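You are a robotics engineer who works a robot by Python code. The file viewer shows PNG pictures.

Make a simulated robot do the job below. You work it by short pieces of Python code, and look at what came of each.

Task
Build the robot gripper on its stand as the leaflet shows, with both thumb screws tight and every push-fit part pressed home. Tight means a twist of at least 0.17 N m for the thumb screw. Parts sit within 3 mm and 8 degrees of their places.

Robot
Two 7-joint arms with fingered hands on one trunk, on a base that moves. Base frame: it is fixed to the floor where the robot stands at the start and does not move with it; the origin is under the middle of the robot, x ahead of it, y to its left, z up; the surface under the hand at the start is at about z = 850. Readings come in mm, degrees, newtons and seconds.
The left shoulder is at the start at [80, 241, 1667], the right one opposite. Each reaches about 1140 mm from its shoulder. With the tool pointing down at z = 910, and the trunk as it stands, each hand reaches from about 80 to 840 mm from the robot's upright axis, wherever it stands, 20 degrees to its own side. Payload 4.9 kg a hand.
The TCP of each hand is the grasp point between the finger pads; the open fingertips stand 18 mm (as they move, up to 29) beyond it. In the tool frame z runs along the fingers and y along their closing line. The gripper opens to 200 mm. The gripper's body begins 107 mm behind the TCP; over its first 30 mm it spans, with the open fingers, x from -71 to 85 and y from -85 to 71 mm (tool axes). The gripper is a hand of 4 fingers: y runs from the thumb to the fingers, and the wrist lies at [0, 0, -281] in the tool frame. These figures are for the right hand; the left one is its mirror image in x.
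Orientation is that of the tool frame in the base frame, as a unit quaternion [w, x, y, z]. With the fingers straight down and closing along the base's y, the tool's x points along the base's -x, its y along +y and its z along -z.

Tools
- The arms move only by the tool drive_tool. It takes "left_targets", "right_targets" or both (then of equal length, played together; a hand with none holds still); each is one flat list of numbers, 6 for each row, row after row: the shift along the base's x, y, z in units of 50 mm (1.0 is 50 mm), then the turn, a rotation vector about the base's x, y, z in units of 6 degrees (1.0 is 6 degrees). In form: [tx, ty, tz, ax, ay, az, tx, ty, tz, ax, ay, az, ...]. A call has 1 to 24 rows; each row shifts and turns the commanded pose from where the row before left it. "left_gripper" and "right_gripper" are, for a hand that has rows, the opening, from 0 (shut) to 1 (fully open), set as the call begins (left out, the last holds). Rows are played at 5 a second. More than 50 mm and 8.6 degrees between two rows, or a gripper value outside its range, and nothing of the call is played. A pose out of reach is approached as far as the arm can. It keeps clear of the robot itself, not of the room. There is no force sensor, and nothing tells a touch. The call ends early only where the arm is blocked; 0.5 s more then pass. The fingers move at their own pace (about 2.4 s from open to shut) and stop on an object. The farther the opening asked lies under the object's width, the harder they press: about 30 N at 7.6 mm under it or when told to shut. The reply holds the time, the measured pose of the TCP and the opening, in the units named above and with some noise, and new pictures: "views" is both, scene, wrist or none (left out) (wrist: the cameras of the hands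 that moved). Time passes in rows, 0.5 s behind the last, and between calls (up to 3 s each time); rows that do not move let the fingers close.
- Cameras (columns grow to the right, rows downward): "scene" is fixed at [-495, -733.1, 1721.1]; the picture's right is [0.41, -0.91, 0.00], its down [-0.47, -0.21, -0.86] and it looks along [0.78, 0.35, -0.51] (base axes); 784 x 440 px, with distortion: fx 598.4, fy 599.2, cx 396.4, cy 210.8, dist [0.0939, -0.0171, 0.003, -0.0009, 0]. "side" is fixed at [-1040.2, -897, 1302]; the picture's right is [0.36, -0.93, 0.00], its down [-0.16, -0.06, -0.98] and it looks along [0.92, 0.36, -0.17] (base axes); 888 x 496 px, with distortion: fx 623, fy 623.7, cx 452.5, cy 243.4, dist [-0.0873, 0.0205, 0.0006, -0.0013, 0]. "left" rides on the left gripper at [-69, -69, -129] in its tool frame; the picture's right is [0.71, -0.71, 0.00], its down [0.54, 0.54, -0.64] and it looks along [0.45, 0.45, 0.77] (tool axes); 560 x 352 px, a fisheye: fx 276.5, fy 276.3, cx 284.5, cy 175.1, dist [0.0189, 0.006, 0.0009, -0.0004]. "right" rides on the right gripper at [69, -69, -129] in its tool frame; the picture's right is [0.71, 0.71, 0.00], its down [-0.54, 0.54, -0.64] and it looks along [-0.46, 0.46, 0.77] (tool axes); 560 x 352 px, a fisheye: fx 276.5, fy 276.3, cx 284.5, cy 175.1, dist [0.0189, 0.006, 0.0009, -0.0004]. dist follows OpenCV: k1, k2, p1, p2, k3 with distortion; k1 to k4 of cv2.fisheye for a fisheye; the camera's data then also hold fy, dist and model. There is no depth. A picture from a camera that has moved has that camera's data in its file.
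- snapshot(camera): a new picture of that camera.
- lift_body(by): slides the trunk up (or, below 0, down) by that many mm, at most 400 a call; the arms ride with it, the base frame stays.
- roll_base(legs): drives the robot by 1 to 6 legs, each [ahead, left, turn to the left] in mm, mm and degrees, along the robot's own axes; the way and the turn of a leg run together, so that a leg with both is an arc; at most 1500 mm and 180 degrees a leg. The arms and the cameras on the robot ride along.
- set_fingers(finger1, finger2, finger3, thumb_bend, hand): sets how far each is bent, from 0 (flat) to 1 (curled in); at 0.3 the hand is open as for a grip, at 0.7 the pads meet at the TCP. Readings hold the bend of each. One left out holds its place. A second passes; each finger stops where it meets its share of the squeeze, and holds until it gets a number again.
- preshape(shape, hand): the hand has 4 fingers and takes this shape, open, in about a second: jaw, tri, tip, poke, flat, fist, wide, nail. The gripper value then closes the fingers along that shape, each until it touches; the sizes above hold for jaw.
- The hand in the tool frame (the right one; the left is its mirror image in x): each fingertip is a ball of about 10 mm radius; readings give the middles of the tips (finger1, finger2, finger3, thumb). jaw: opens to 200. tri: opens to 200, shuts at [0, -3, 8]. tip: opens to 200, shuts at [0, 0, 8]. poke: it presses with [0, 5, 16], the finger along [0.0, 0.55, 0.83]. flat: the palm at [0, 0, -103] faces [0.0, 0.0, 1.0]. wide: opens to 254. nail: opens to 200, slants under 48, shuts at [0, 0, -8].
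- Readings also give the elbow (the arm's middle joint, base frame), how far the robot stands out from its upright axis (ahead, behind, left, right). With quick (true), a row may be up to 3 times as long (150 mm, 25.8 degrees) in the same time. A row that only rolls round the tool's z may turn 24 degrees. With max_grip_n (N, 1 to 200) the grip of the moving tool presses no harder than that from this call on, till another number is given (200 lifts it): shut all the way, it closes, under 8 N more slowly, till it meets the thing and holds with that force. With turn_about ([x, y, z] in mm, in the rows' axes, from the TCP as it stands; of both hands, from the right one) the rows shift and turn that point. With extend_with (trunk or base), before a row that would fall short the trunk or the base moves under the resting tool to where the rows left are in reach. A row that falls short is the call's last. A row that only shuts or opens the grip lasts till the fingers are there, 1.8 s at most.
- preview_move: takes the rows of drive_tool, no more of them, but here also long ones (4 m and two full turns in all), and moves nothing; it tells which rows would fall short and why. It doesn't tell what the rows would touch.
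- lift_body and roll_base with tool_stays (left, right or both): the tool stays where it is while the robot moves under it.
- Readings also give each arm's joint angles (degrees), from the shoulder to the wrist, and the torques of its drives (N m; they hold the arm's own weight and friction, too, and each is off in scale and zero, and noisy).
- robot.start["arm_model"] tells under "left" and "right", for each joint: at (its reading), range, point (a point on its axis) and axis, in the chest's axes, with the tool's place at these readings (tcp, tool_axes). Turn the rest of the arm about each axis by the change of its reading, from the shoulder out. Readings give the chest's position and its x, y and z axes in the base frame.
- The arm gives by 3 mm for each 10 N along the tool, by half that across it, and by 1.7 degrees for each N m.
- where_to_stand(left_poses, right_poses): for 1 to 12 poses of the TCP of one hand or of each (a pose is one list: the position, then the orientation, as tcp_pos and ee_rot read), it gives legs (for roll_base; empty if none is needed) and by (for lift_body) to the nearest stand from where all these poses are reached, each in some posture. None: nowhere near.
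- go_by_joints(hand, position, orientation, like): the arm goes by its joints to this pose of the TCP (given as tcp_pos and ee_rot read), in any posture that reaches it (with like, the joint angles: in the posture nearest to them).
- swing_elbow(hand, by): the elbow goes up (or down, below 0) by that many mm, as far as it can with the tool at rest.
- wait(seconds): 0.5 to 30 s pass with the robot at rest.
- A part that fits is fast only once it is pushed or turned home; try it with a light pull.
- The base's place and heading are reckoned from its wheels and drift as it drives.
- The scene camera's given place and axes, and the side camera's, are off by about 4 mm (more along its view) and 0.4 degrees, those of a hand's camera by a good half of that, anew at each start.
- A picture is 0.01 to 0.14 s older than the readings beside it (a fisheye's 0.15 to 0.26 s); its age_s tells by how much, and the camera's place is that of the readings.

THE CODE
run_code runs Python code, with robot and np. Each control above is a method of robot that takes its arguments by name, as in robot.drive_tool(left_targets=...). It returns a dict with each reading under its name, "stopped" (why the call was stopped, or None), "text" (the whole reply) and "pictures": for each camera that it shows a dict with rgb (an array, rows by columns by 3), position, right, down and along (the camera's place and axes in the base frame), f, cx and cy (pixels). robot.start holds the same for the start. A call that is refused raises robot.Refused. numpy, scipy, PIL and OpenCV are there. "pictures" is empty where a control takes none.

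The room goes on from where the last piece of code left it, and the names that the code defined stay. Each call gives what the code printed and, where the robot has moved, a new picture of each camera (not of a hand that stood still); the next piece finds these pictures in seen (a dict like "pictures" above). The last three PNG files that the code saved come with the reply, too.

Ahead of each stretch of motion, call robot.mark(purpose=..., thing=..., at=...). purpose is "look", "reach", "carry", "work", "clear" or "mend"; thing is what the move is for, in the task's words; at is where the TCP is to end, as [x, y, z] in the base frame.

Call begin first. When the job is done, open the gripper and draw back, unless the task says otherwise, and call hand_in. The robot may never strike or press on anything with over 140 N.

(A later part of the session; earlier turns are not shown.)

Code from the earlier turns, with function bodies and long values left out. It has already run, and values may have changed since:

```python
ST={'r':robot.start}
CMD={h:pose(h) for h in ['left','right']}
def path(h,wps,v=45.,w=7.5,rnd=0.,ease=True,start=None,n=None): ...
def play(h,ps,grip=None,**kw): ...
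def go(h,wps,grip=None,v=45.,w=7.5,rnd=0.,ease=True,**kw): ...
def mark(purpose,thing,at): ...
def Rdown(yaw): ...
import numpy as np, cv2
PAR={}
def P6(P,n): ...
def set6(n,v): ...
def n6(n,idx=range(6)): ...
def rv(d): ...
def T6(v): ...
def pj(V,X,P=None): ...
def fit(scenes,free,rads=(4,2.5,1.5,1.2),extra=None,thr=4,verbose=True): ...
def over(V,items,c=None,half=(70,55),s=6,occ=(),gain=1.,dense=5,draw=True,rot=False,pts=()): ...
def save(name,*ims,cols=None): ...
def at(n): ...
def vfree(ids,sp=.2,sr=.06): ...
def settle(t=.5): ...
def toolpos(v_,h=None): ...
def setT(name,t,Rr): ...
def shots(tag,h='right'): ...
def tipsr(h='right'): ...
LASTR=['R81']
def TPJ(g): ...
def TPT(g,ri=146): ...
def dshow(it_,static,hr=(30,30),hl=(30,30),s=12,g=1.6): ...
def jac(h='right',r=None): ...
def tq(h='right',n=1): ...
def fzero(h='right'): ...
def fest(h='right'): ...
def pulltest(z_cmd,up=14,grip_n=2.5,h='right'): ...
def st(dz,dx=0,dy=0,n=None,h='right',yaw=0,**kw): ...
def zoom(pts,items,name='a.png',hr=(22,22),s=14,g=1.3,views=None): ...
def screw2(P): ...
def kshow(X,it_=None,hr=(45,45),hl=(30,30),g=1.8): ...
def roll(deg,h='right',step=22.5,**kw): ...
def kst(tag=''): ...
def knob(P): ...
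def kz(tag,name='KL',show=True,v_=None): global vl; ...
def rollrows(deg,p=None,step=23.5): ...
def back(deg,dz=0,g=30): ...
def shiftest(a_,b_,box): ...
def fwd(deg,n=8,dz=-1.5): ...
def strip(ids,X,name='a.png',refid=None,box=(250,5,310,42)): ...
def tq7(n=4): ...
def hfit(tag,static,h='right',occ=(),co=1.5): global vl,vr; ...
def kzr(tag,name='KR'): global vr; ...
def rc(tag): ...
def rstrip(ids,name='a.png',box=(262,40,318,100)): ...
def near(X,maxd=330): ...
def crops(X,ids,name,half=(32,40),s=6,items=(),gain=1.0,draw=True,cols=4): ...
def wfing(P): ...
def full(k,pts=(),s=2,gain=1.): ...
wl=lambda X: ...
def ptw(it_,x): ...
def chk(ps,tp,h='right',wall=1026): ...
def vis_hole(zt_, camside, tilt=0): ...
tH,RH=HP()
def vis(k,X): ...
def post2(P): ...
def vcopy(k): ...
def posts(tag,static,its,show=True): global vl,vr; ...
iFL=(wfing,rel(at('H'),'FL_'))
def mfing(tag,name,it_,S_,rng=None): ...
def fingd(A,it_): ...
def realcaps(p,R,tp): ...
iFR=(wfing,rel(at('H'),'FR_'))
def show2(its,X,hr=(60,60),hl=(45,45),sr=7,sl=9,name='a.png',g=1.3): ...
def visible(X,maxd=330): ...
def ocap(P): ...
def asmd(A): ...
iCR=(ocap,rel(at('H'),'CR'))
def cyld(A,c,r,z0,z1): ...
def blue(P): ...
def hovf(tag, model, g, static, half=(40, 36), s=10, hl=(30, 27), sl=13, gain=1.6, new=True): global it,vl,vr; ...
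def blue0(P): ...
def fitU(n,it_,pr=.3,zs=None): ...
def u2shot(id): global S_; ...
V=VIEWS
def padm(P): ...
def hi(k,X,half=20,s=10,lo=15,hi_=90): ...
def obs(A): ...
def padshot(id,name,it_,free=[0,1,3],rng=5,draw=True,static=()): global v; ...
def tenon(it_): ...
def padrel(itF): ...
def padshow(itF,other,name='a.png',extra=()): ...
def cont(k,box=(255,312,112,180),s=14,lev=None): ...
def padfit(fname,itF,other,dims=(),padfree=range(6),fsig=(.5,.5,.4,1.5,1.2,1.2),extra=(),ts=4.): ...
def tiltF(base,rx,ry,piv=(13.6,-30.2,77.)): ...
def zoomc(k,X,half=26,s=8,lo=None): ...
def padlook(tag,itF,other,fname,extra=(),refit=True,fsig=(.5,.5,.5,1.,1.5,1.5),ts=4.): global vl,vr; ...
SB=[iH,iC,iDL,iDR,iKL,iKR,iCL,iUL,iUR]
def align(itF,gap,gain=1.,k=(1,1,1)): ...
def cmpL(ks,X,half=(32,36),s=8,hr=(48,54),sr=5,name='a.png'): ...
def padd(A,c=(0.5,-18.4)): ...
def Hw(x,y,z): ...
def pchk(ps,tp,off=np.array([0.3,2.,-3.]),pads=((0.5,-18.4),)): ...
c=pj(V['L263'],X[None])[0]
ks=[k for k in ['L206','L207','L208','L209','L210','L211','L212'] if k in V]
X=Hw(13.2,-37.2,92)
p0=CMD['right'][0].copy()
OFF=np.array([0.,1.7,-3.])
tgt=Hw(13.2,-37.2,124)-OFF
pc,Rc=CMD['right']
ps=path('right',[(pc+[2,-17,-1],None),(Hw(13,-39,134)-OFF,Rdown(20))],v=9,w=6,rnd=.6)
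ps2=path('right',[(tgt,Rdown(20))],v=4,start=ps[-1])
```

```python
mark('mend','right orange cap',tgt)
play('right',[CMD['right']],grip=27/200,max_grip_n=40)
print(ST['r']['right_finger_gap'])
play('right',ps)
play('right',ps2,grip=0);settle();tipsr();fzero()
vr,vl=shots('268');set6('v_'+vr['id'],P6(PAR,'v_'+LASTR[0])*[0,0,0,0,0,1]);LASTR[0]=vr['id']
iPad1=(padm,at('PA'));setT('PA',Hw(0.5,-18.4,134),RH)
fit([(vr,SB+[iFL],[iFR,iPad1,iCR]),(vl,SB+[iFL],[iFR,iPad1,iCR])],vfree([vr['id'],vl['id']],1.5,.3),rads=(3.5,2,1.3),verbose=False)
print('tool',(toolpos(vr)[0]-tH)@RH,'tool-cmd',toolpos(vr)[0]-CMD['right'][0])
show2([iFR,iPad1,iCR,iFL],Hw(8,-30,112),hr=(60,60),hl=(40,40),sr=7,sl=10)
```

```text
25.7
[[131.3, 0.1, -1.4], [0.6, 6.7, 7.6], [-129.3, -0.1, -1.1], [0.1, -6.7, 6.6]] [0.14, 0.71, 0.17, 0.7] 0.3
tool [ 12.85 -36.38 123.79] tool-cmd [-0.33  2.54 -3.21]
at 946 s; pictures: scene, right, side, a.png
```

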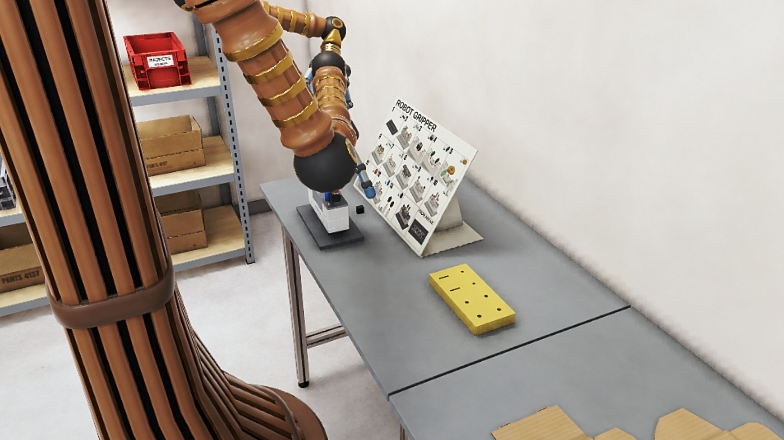

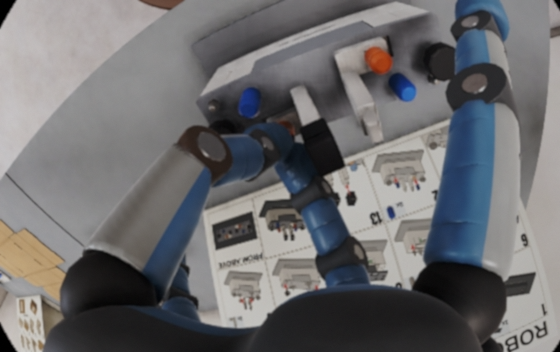

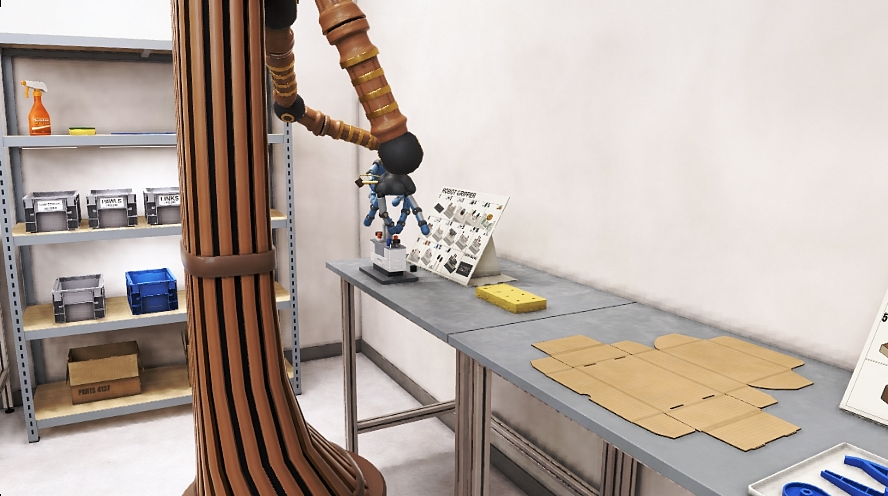

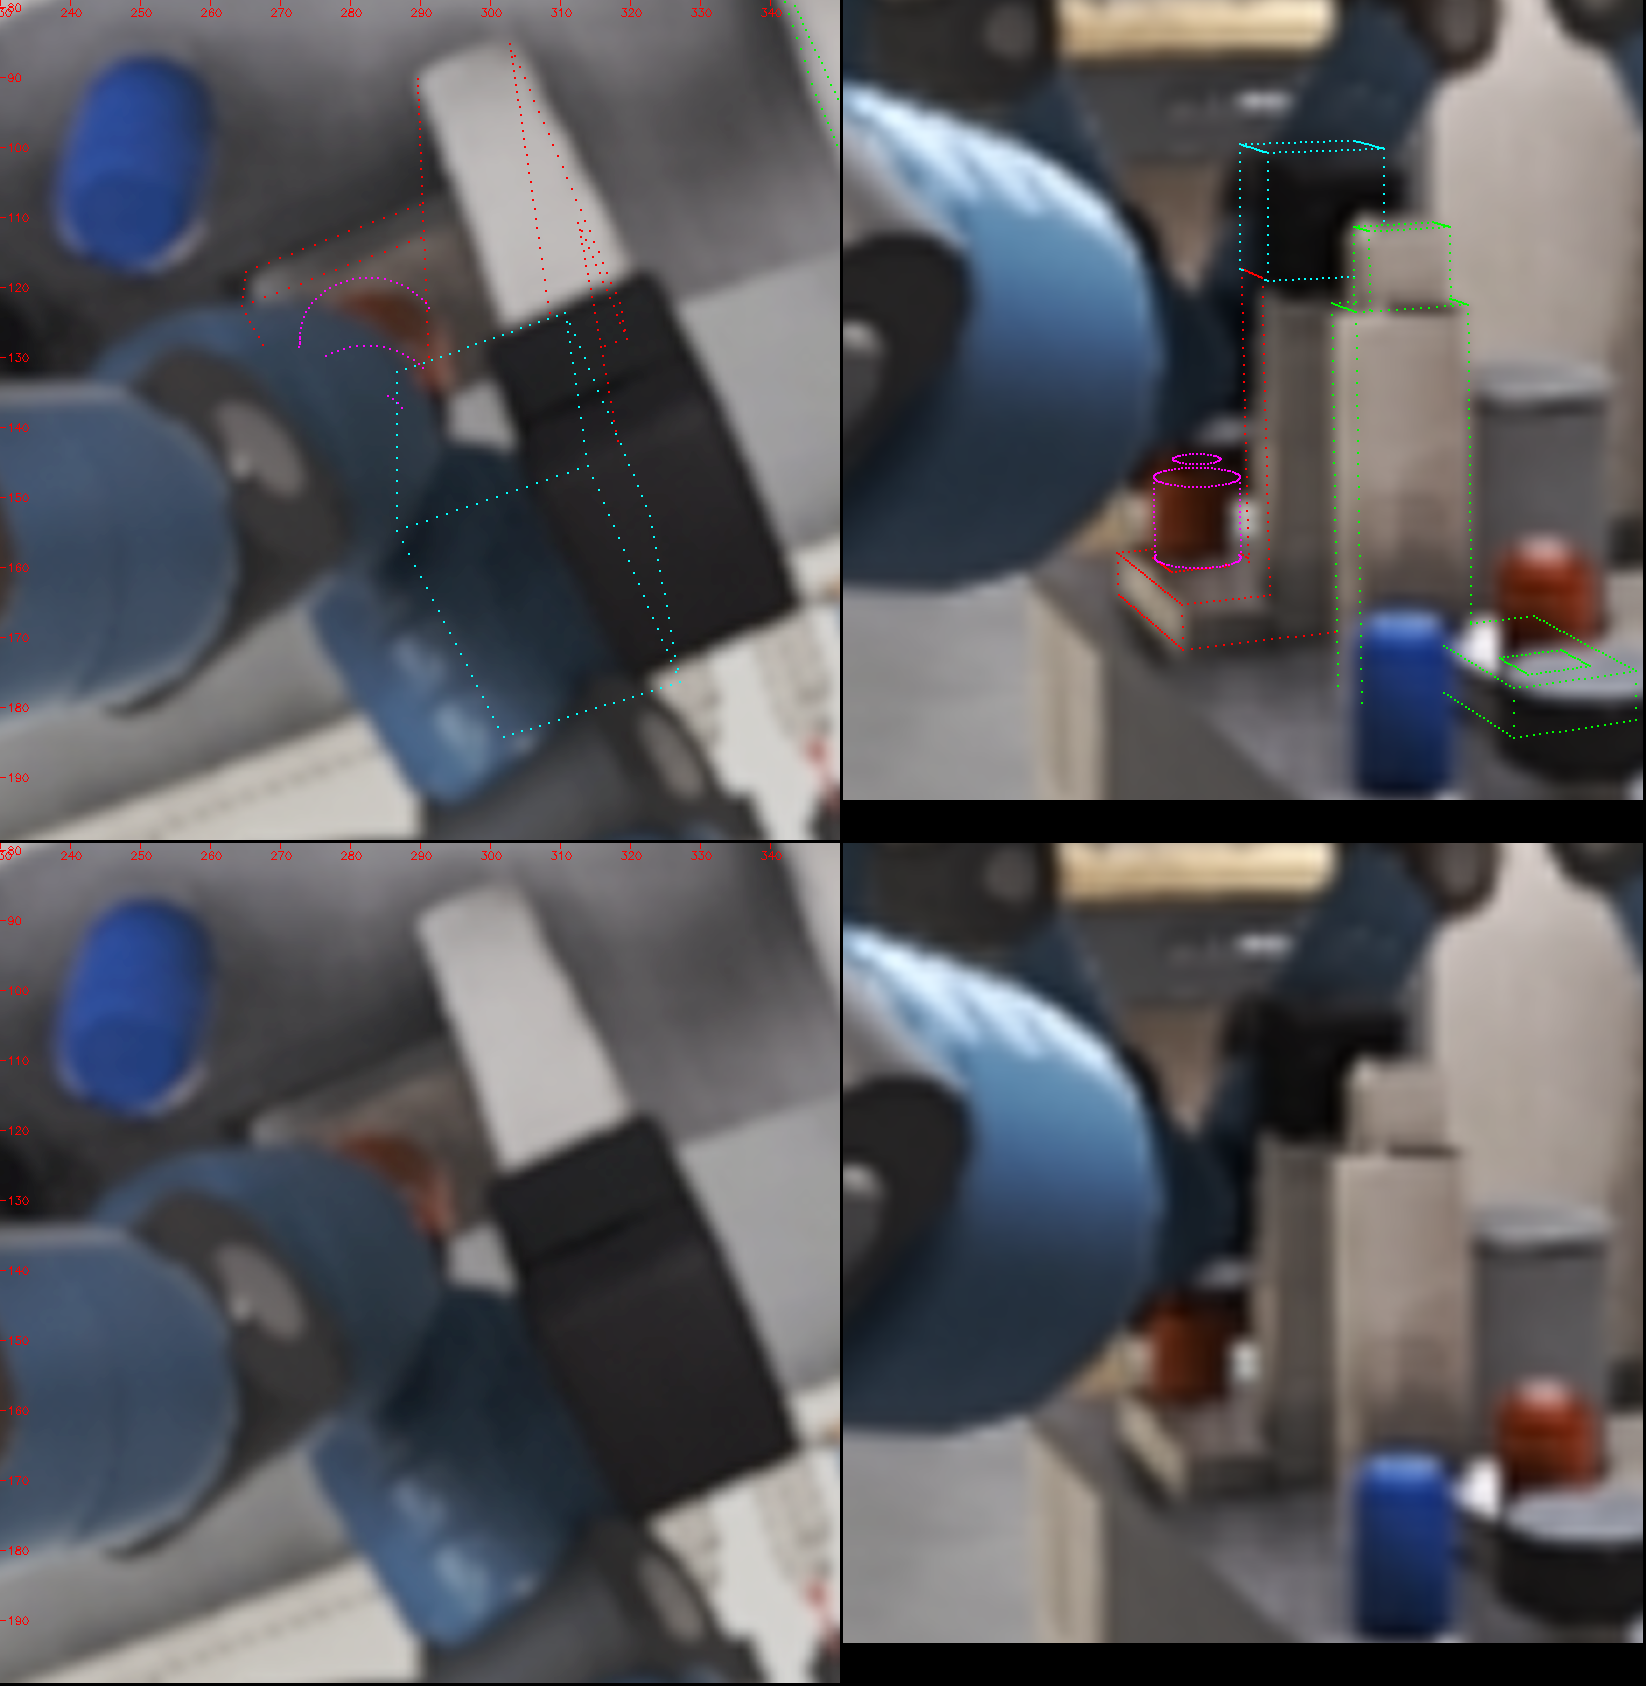

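```python
def padon(fname,itF):
    def f(P,v_):
        t,R=itF[1](P,v_);return t+R@np.array([P['wtcx'],-P['wtcy'],P['wuh']+P.get('pgap',0.)]),R
    return (padm,f)
PAR['pgap']=0.
iPR=padon('FR_',iFR)
keepFR=P6(PAR,'FR_').copy()
best=None
for tl in (4,6,8):
    set6('FR_',keepFR+[0,0.6,0.8,0,0,0]);
    t,R=T6(P6(PAR,'FR_'));setT('FR_',t,rv([-tl,0,0])@R)
    fit([(vr,SB+[iFR,iPR],[iFL]),(vl,SB+[iFR,iPR],[iFL])],n6('FR_'),rads=(4,2.5,1.5,1.2),thr=3,verbose=False)
    t,R=iFR[1](PAR,None);print(P6(PAR,'FR_'),'tenon',((tenon(iFR)[0]-tH)@RH).round(1),'z axis',(RH.T@R[:,2]).round(3))
keepCR=P6(PAR,'CR').copy()
show2([iFR,iPR,iCR,iFL],Hw(8,-30,112),hr=(60,60),hl=(40,40),sr=7,sl=10)
```

```text
[  14.53  -35.55   77.61 -176.87   -6.31   -0.02] tenon [  0.3  -9.9 143.6] z axis [-0.    0.11  0.99]
[  14.46  -36.67   77.73 -178.67   -6.78   -0.3 ] tenon [  0.5 -10.1 143.4] z axis [-0.01  0.12  0.99]
[  14.47  -36.69   77.74 -178.58   -6.82   -0.28] tenon [  0.5 -10.  143.4] z axis [-0.01  0.12  0.99]
at 946 s; pictures: a.png
```

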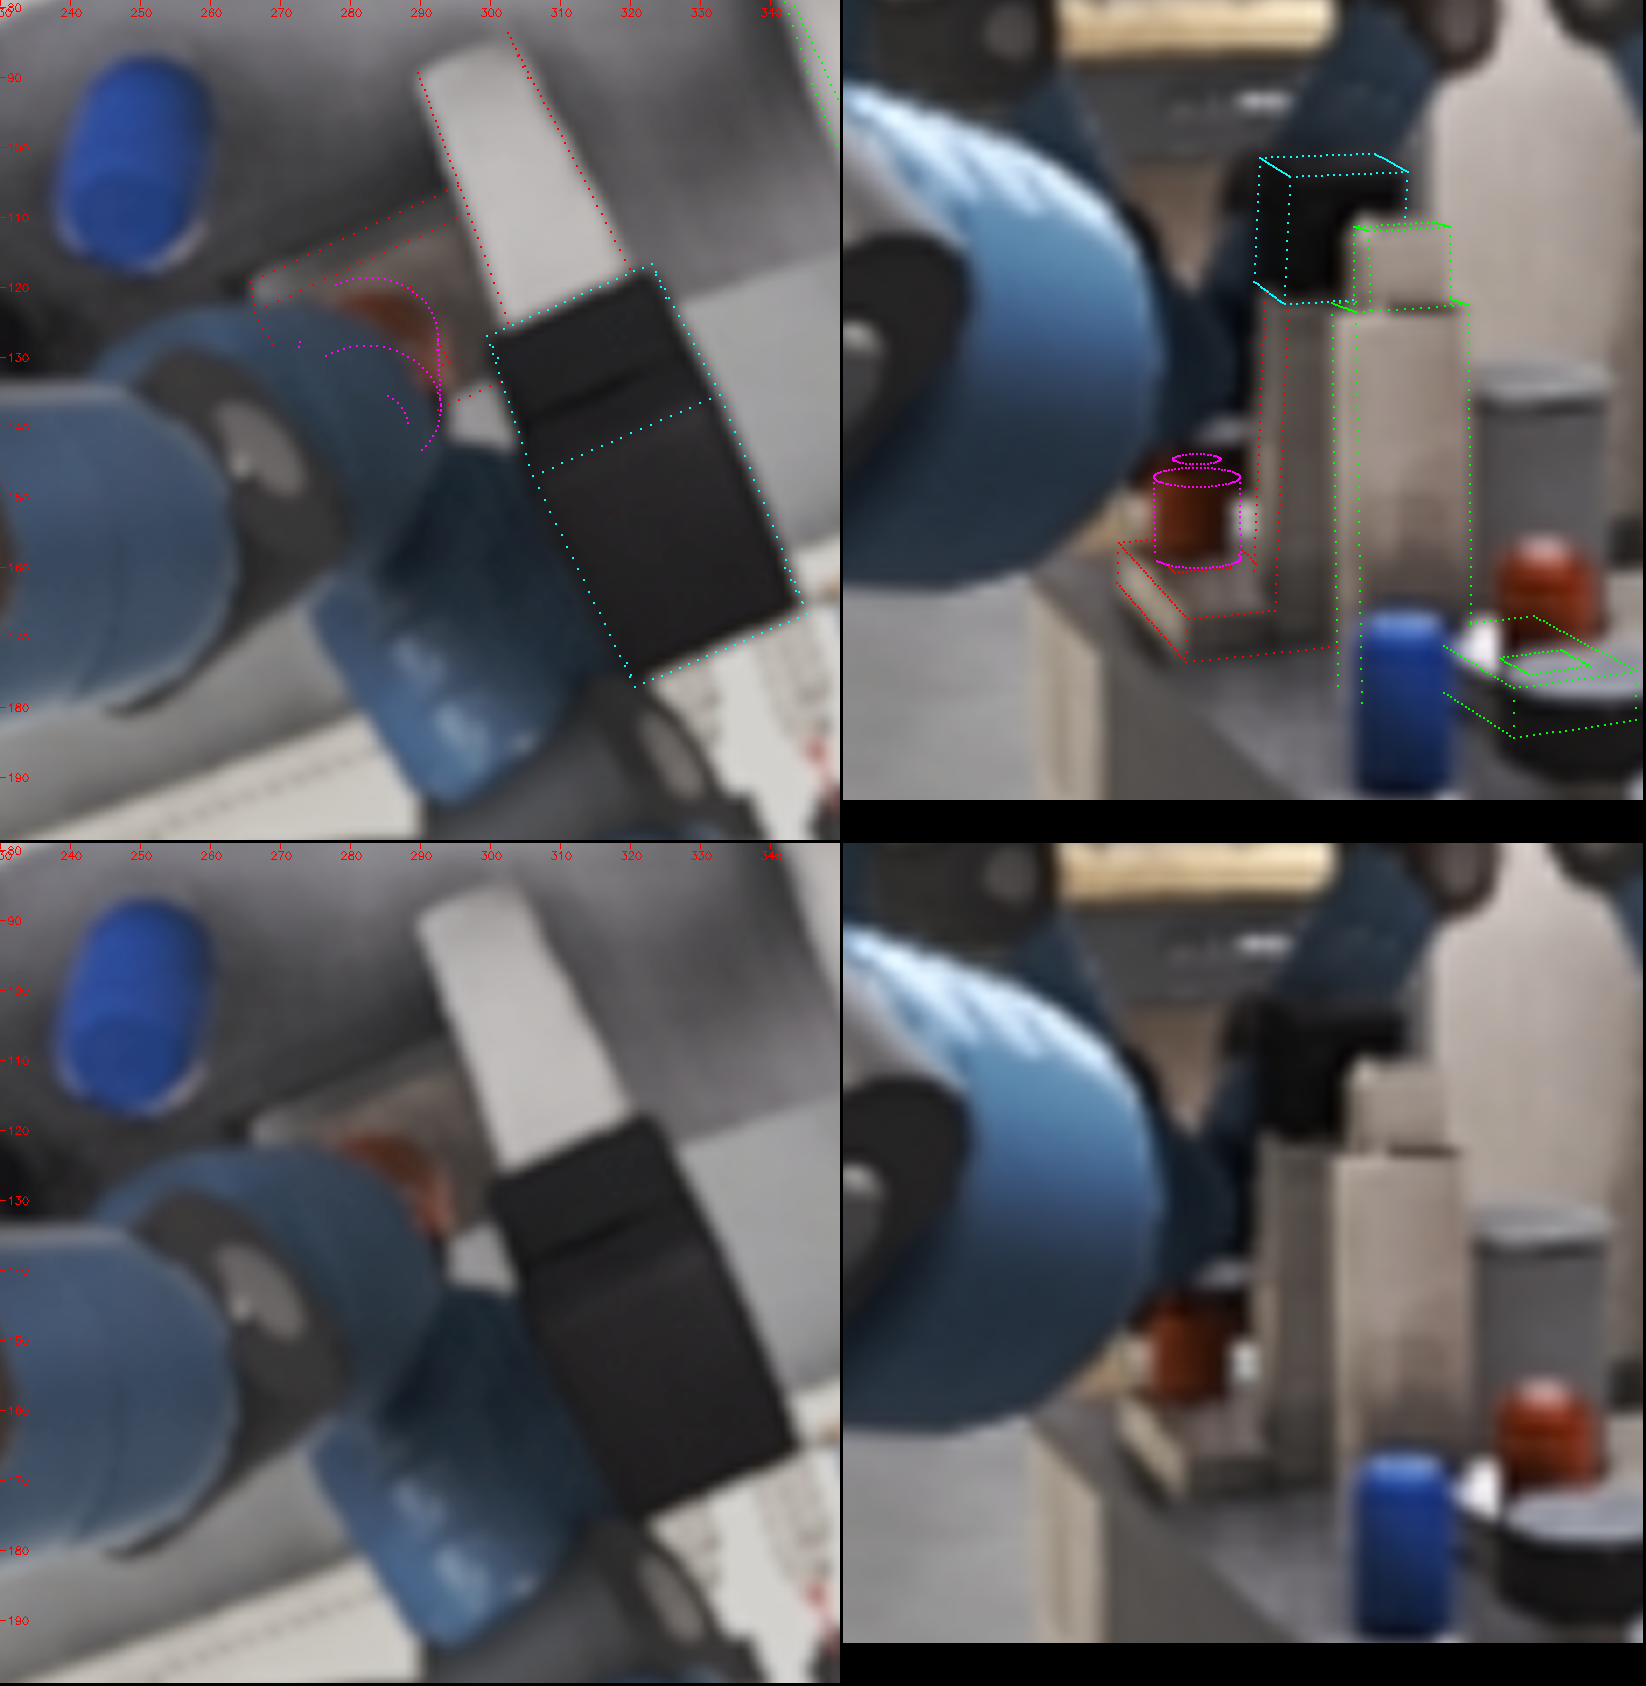

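```python
mark('work','right orange cap (press home)',CMD['right'][0]+[0.8,-0.6,-18])
st(-5,dx=0.8,dy=-0.6,n=2)
for i in range(3):
    F=st(-2.5)
    if F>7: break
settle();print(fest());tipsr()
def regi(tag,static,occ):
    global vr,vl
    vr,vl=shots(tag);set6('v_'+vr['id'],P6(PAR,'v_'+LASTR[0])*[0,0,0,0,0,1]);LASTR[0]=vr['id']
    fit([(vr,static,occ),(vl,static,occ)],vfree([vr['id'],vl['id']],1.5,.3),rads=(3.5,2,1.3),verbose=False)
    print('tool',((toolpos(vr)[0]-tH)@RH).round(2),'tool-cmd',(toolpos(vr)[0]-CMD['right'][0]).round(2))
regi('269',SB+[iFL],[iFR,iPR,iCR])
show2([iFR,iPR,iCR,iFL],Hw(8,-30,112),hr=(60,60),hl=(40,40),sr=7,sl=10)
```

```text
cmdz 1006.1 z 1005.3 yield -0.8 F [-0.9 -0.7  1.7] gap 0.3 xyerr [-0.5  1.6]
cmdz 1003.6 z 1004.7 yield 1.1 F [-0.2 -0.1  3.3] gap 0.3 xyerr [-1.3  2.4]
cmdz 1001.1 z 1004.5 yield 3.4 F [ 0.5 -0.5  9.7] gap 0.3 xyerr [-1.2  2.4]
[-0.28 -0.7   9.96]
[[124.3, -0.4, 3.4], [0.3, 5.8, 7.4], [-115.0, -0.4, 6.6], [0.1, -6.7, 6.6]] [0.19, 0.71, 0.26, 0.7] 0.3
tool [ 13.79 -37.16 118.12] tool-cmd [-0.21  2.32  1.12]
at 948 s; pictures: scene, right, side, a.png
```

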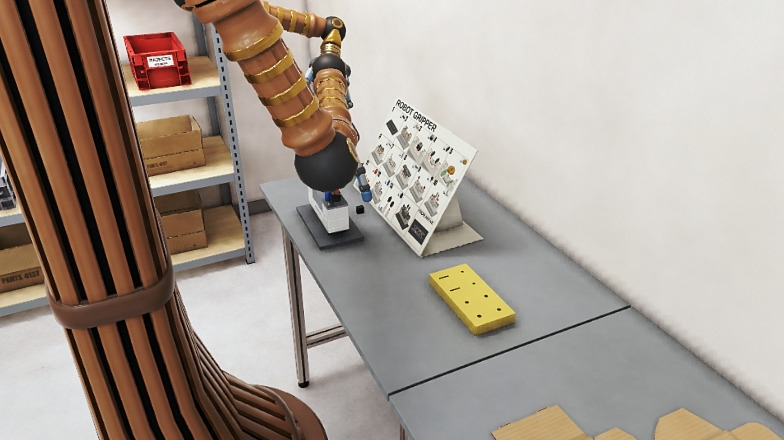

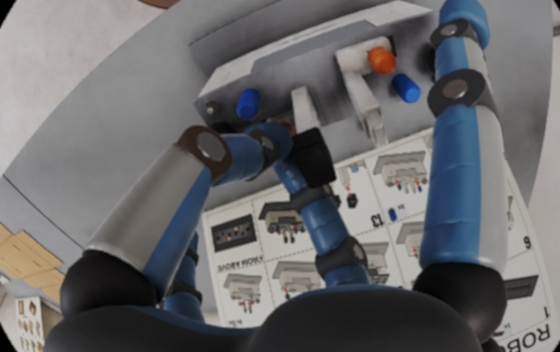

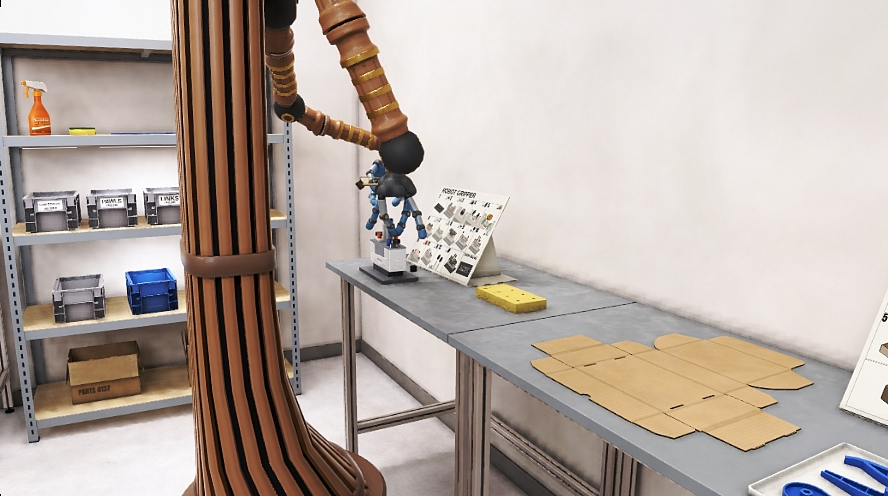

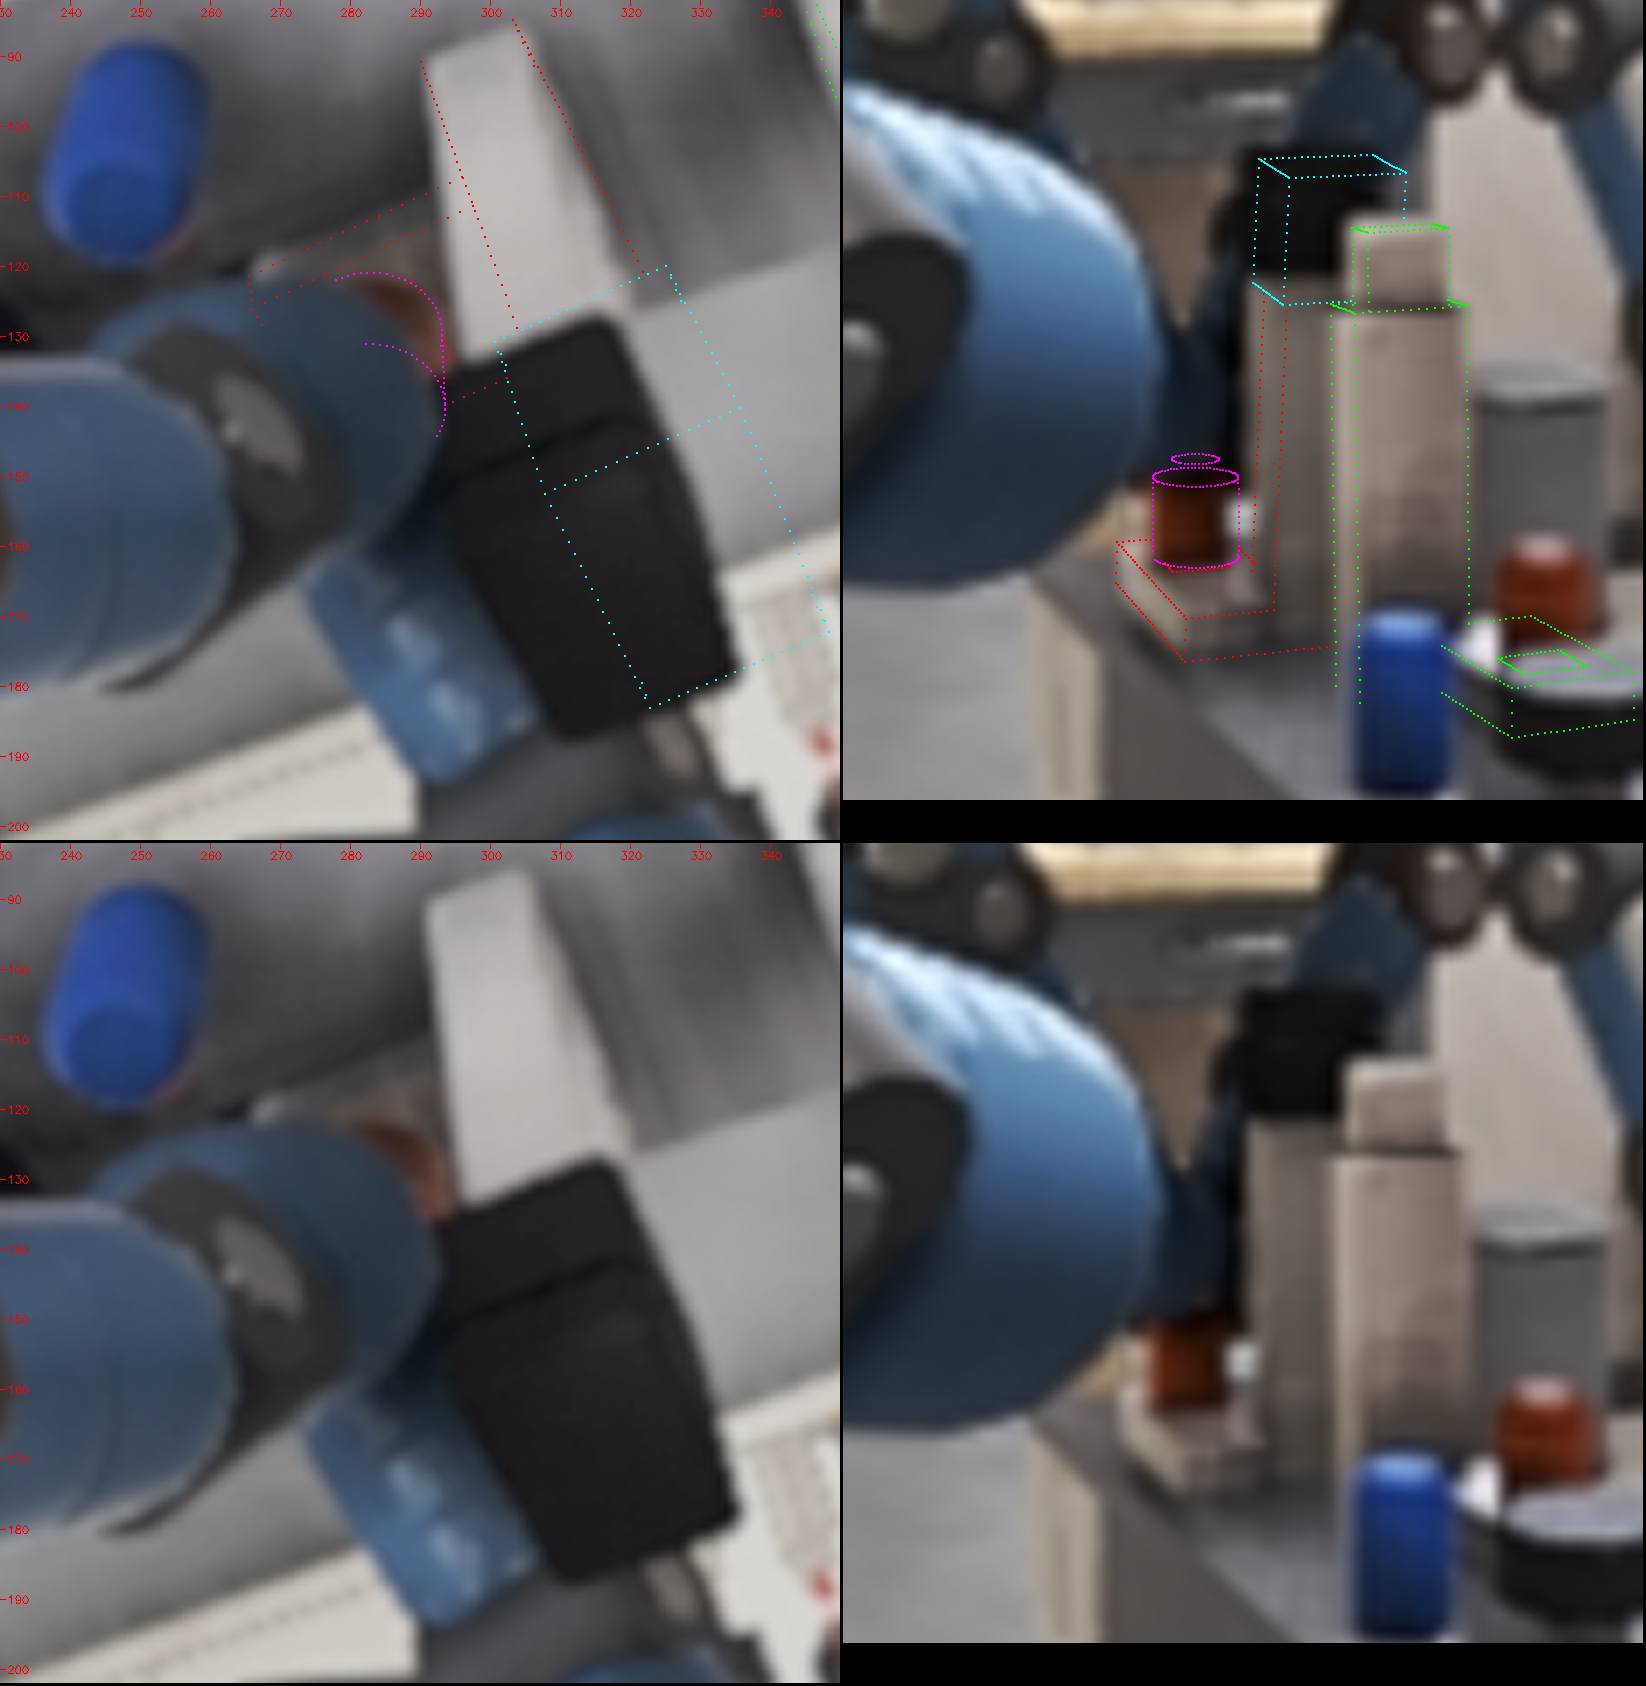

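```python
for i in range(4):
    F=st(-2.8)
    if F>24: break
settle();print(fest());tipsr()
regi('270',SB+[iFL],[iFR,iPR,iCR])
set6('FR_',keepFR)
fit([(vr,SB+[iFR,iPR],[iFL]),(vl,SB+[iFR,iPR],[iFL])],n6('FR_'),rads=(4,2.5,1.5,1.2),thr=3,verbose=False)
t,R=iFR[1](PAR,None);print(P6(PAR,'FR_'),'tenon',((tenon(iFR)[0]-tH)@RH).round(1),'z axis',(RH.T@R[:,2]).round(3))
show2([iFR,iPR,iCR,iFL],Hw(8,-30,112),hr=(60,60),hl=(40,40),sr=7,sl=10)
```

```text
cmdz 998.3 z 1003.6 yield 5.3 F [-0.4 -2.1 16.5] gap 0.3 xyerr [-0.3  1.3]
cmdz 995.5 z 1003.3 yield 7.8 F [ 0.7 -1.4 19.5] gap 0.3 xyerr [0.1 1.4]
cmdz 992.7 z 1003.1 yield 10.4 F [ 0.7 -1.3 26.7] gap 0.3 xyerr [2.3 2.8]
[ 0.87 -0.95 24.95]
[[124.3, -0.4, 3.4], [-1.3, 3.6, 5.9], [-115.0, -0.4, 6.6], [0.7, -7.9, 8.4]] [0.19, 0.72, 0.26, 0.7] 0.3
tool [ 15.59 -36.38 116.9 ] tool-cmd [1.61 3.05 8.3 ]
[ 15.95 -36.06  77.93 182.06  -1.37  -1.28] tenon [  0.6 -15.9 145.6] z axis [-0.02  0.02  1.  ]
at 950 s; pictures: scene, side, a.png
```

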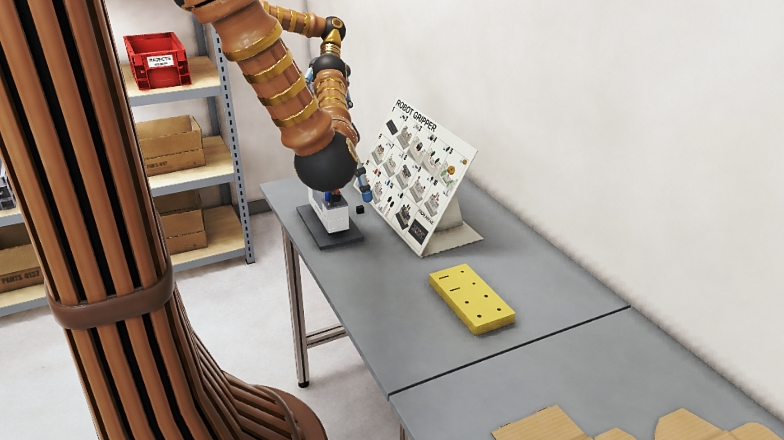

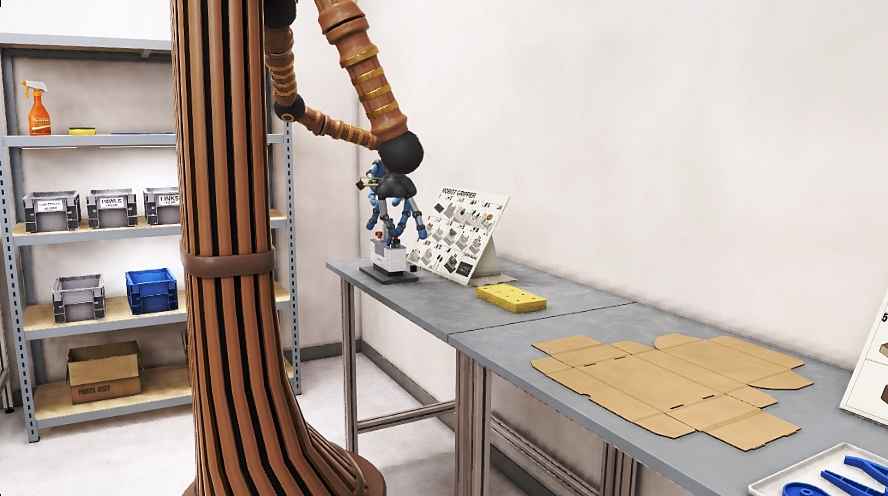

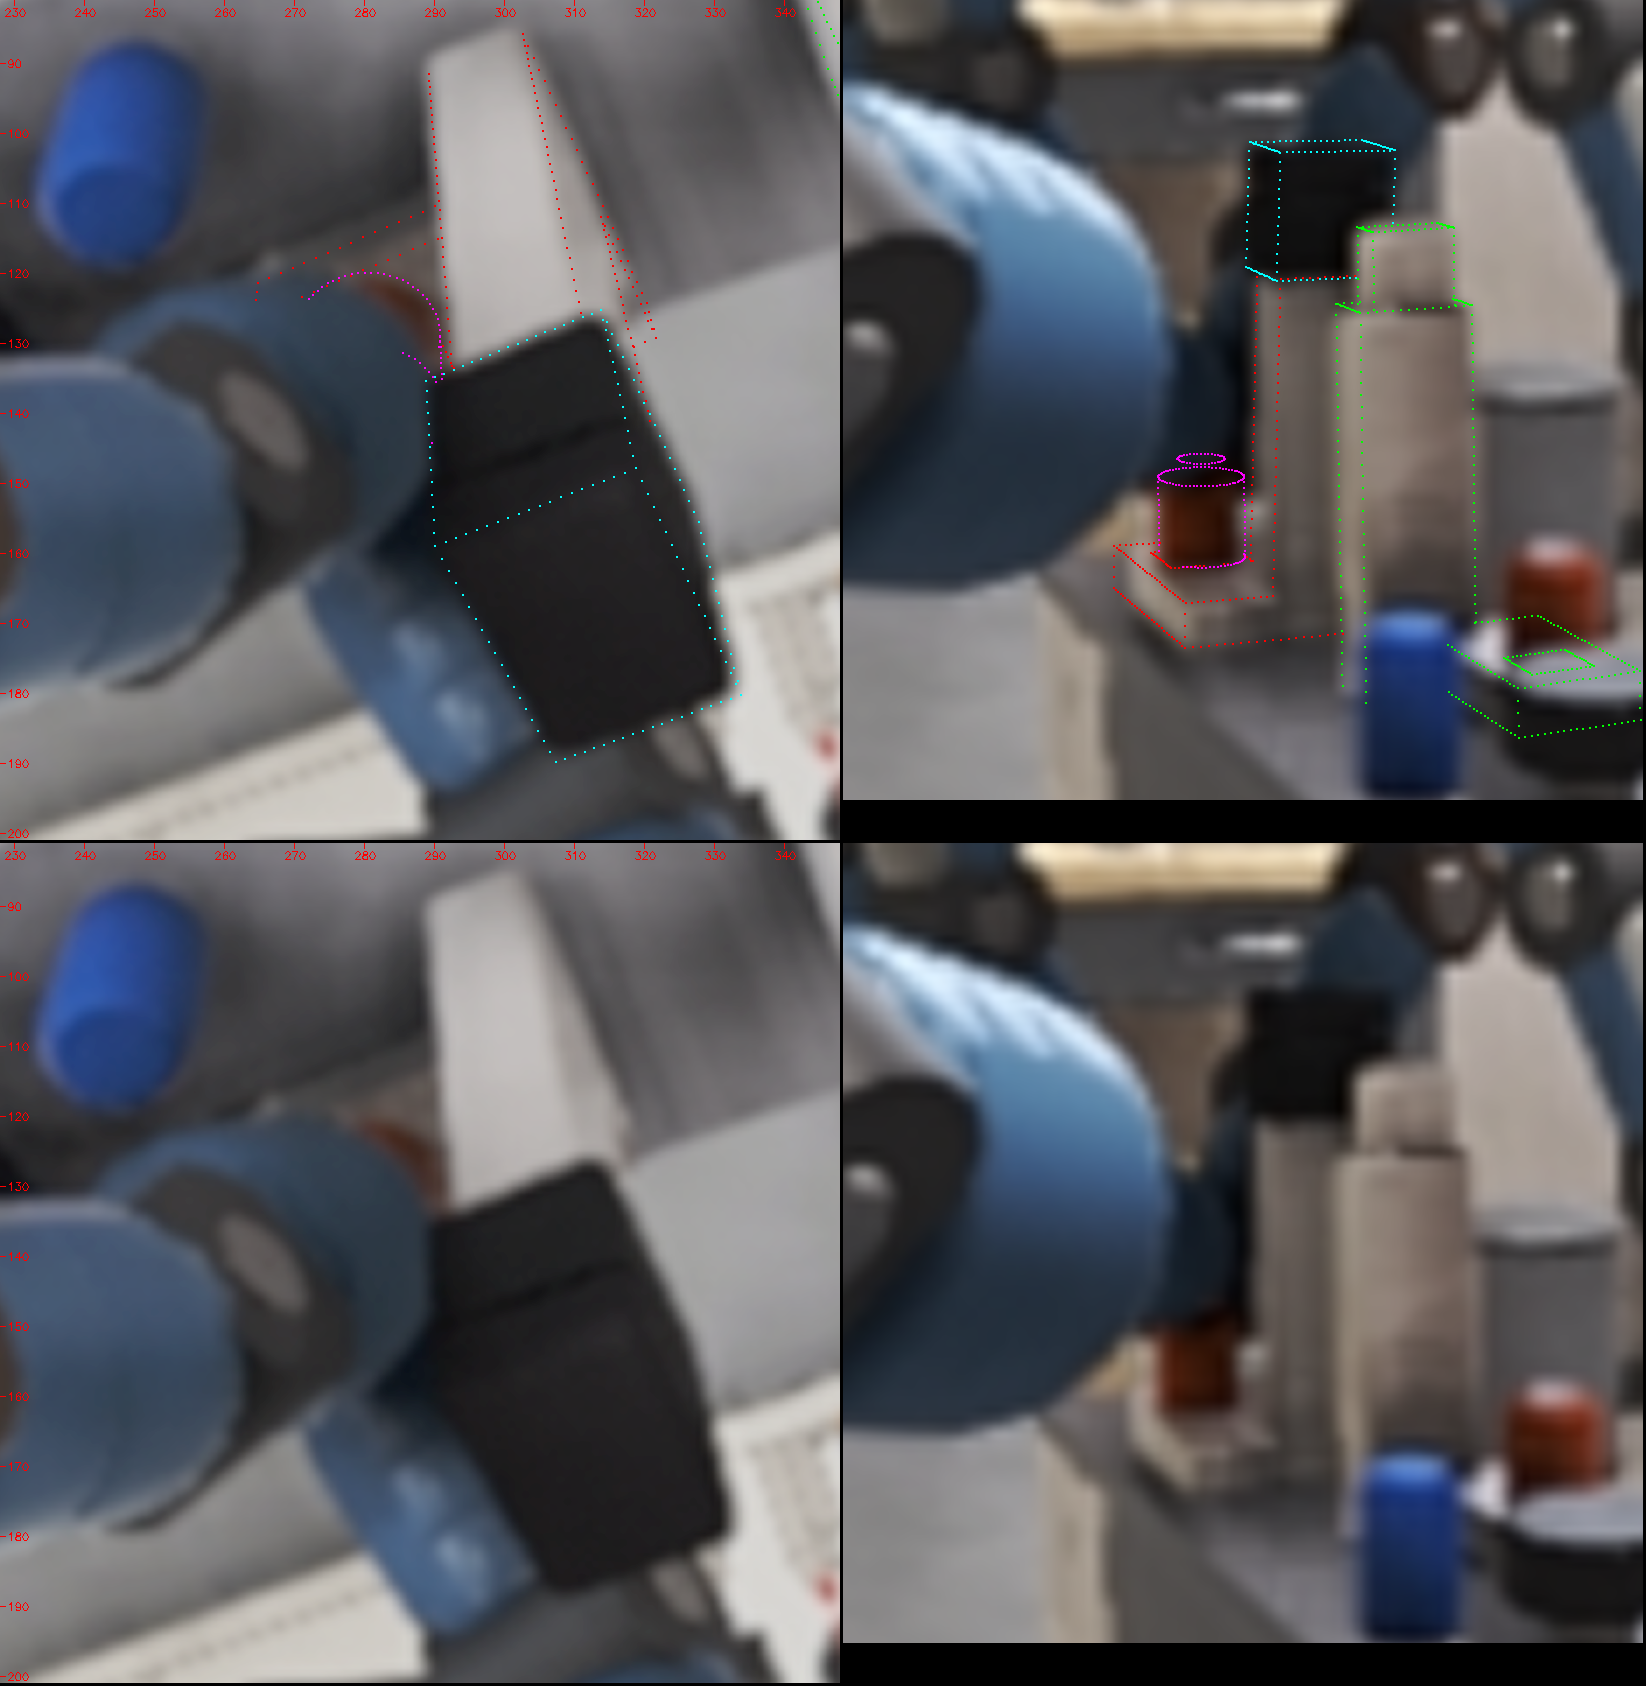

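```python
mark('clear','right orange cap',CMD['right'][0]+[-0.5,-1.5,22])
go('right',[(CMD['right'][0]+[0,0,11],None),(CMD['right'][0]+[-0.5,-1.5,22],None)],v=6);settle()
regi('271',SB+[iFL],[iFR,iPR,iCR])
def fitF(fname,itF,itP,other,start=None):
    if start is not None: set6(fname,start)
    its=[itF]+([itP] if itP else [])
    fit([(vr,SB+its,other),(vl,SB+its,other)],n6(fname),rads=(4,2.5,1.5,1.2),thr=3,verbose=False)
    t,R=itF[1](PAR,None);print(P6(PAR,fname),'tenon',((tenon(itF)[0]-tH)@RH).round(1),'z axis',(RH.T@R[:,2]).round(3))
fitF('FR_',iFR,iPR,[iFL],keepFR)
show2([iFR,iPR,iCR,iFL],Hw(8,-30,112),hr=(60,60),hl=(40,40),sr=7,sl=10)
```

```text
tool [ 13.29 -38.79 126.44] tool-cmd [-0.26  2.21 -4.16]
[ 14.57 -36.31  77.69 181.43  -1.56  -0.67] tenon [  0.2 -15.8 145.4] z axis [-0.01  0.03  1.  ]
at 952 s; pictures: scene, right, side, a.png
```

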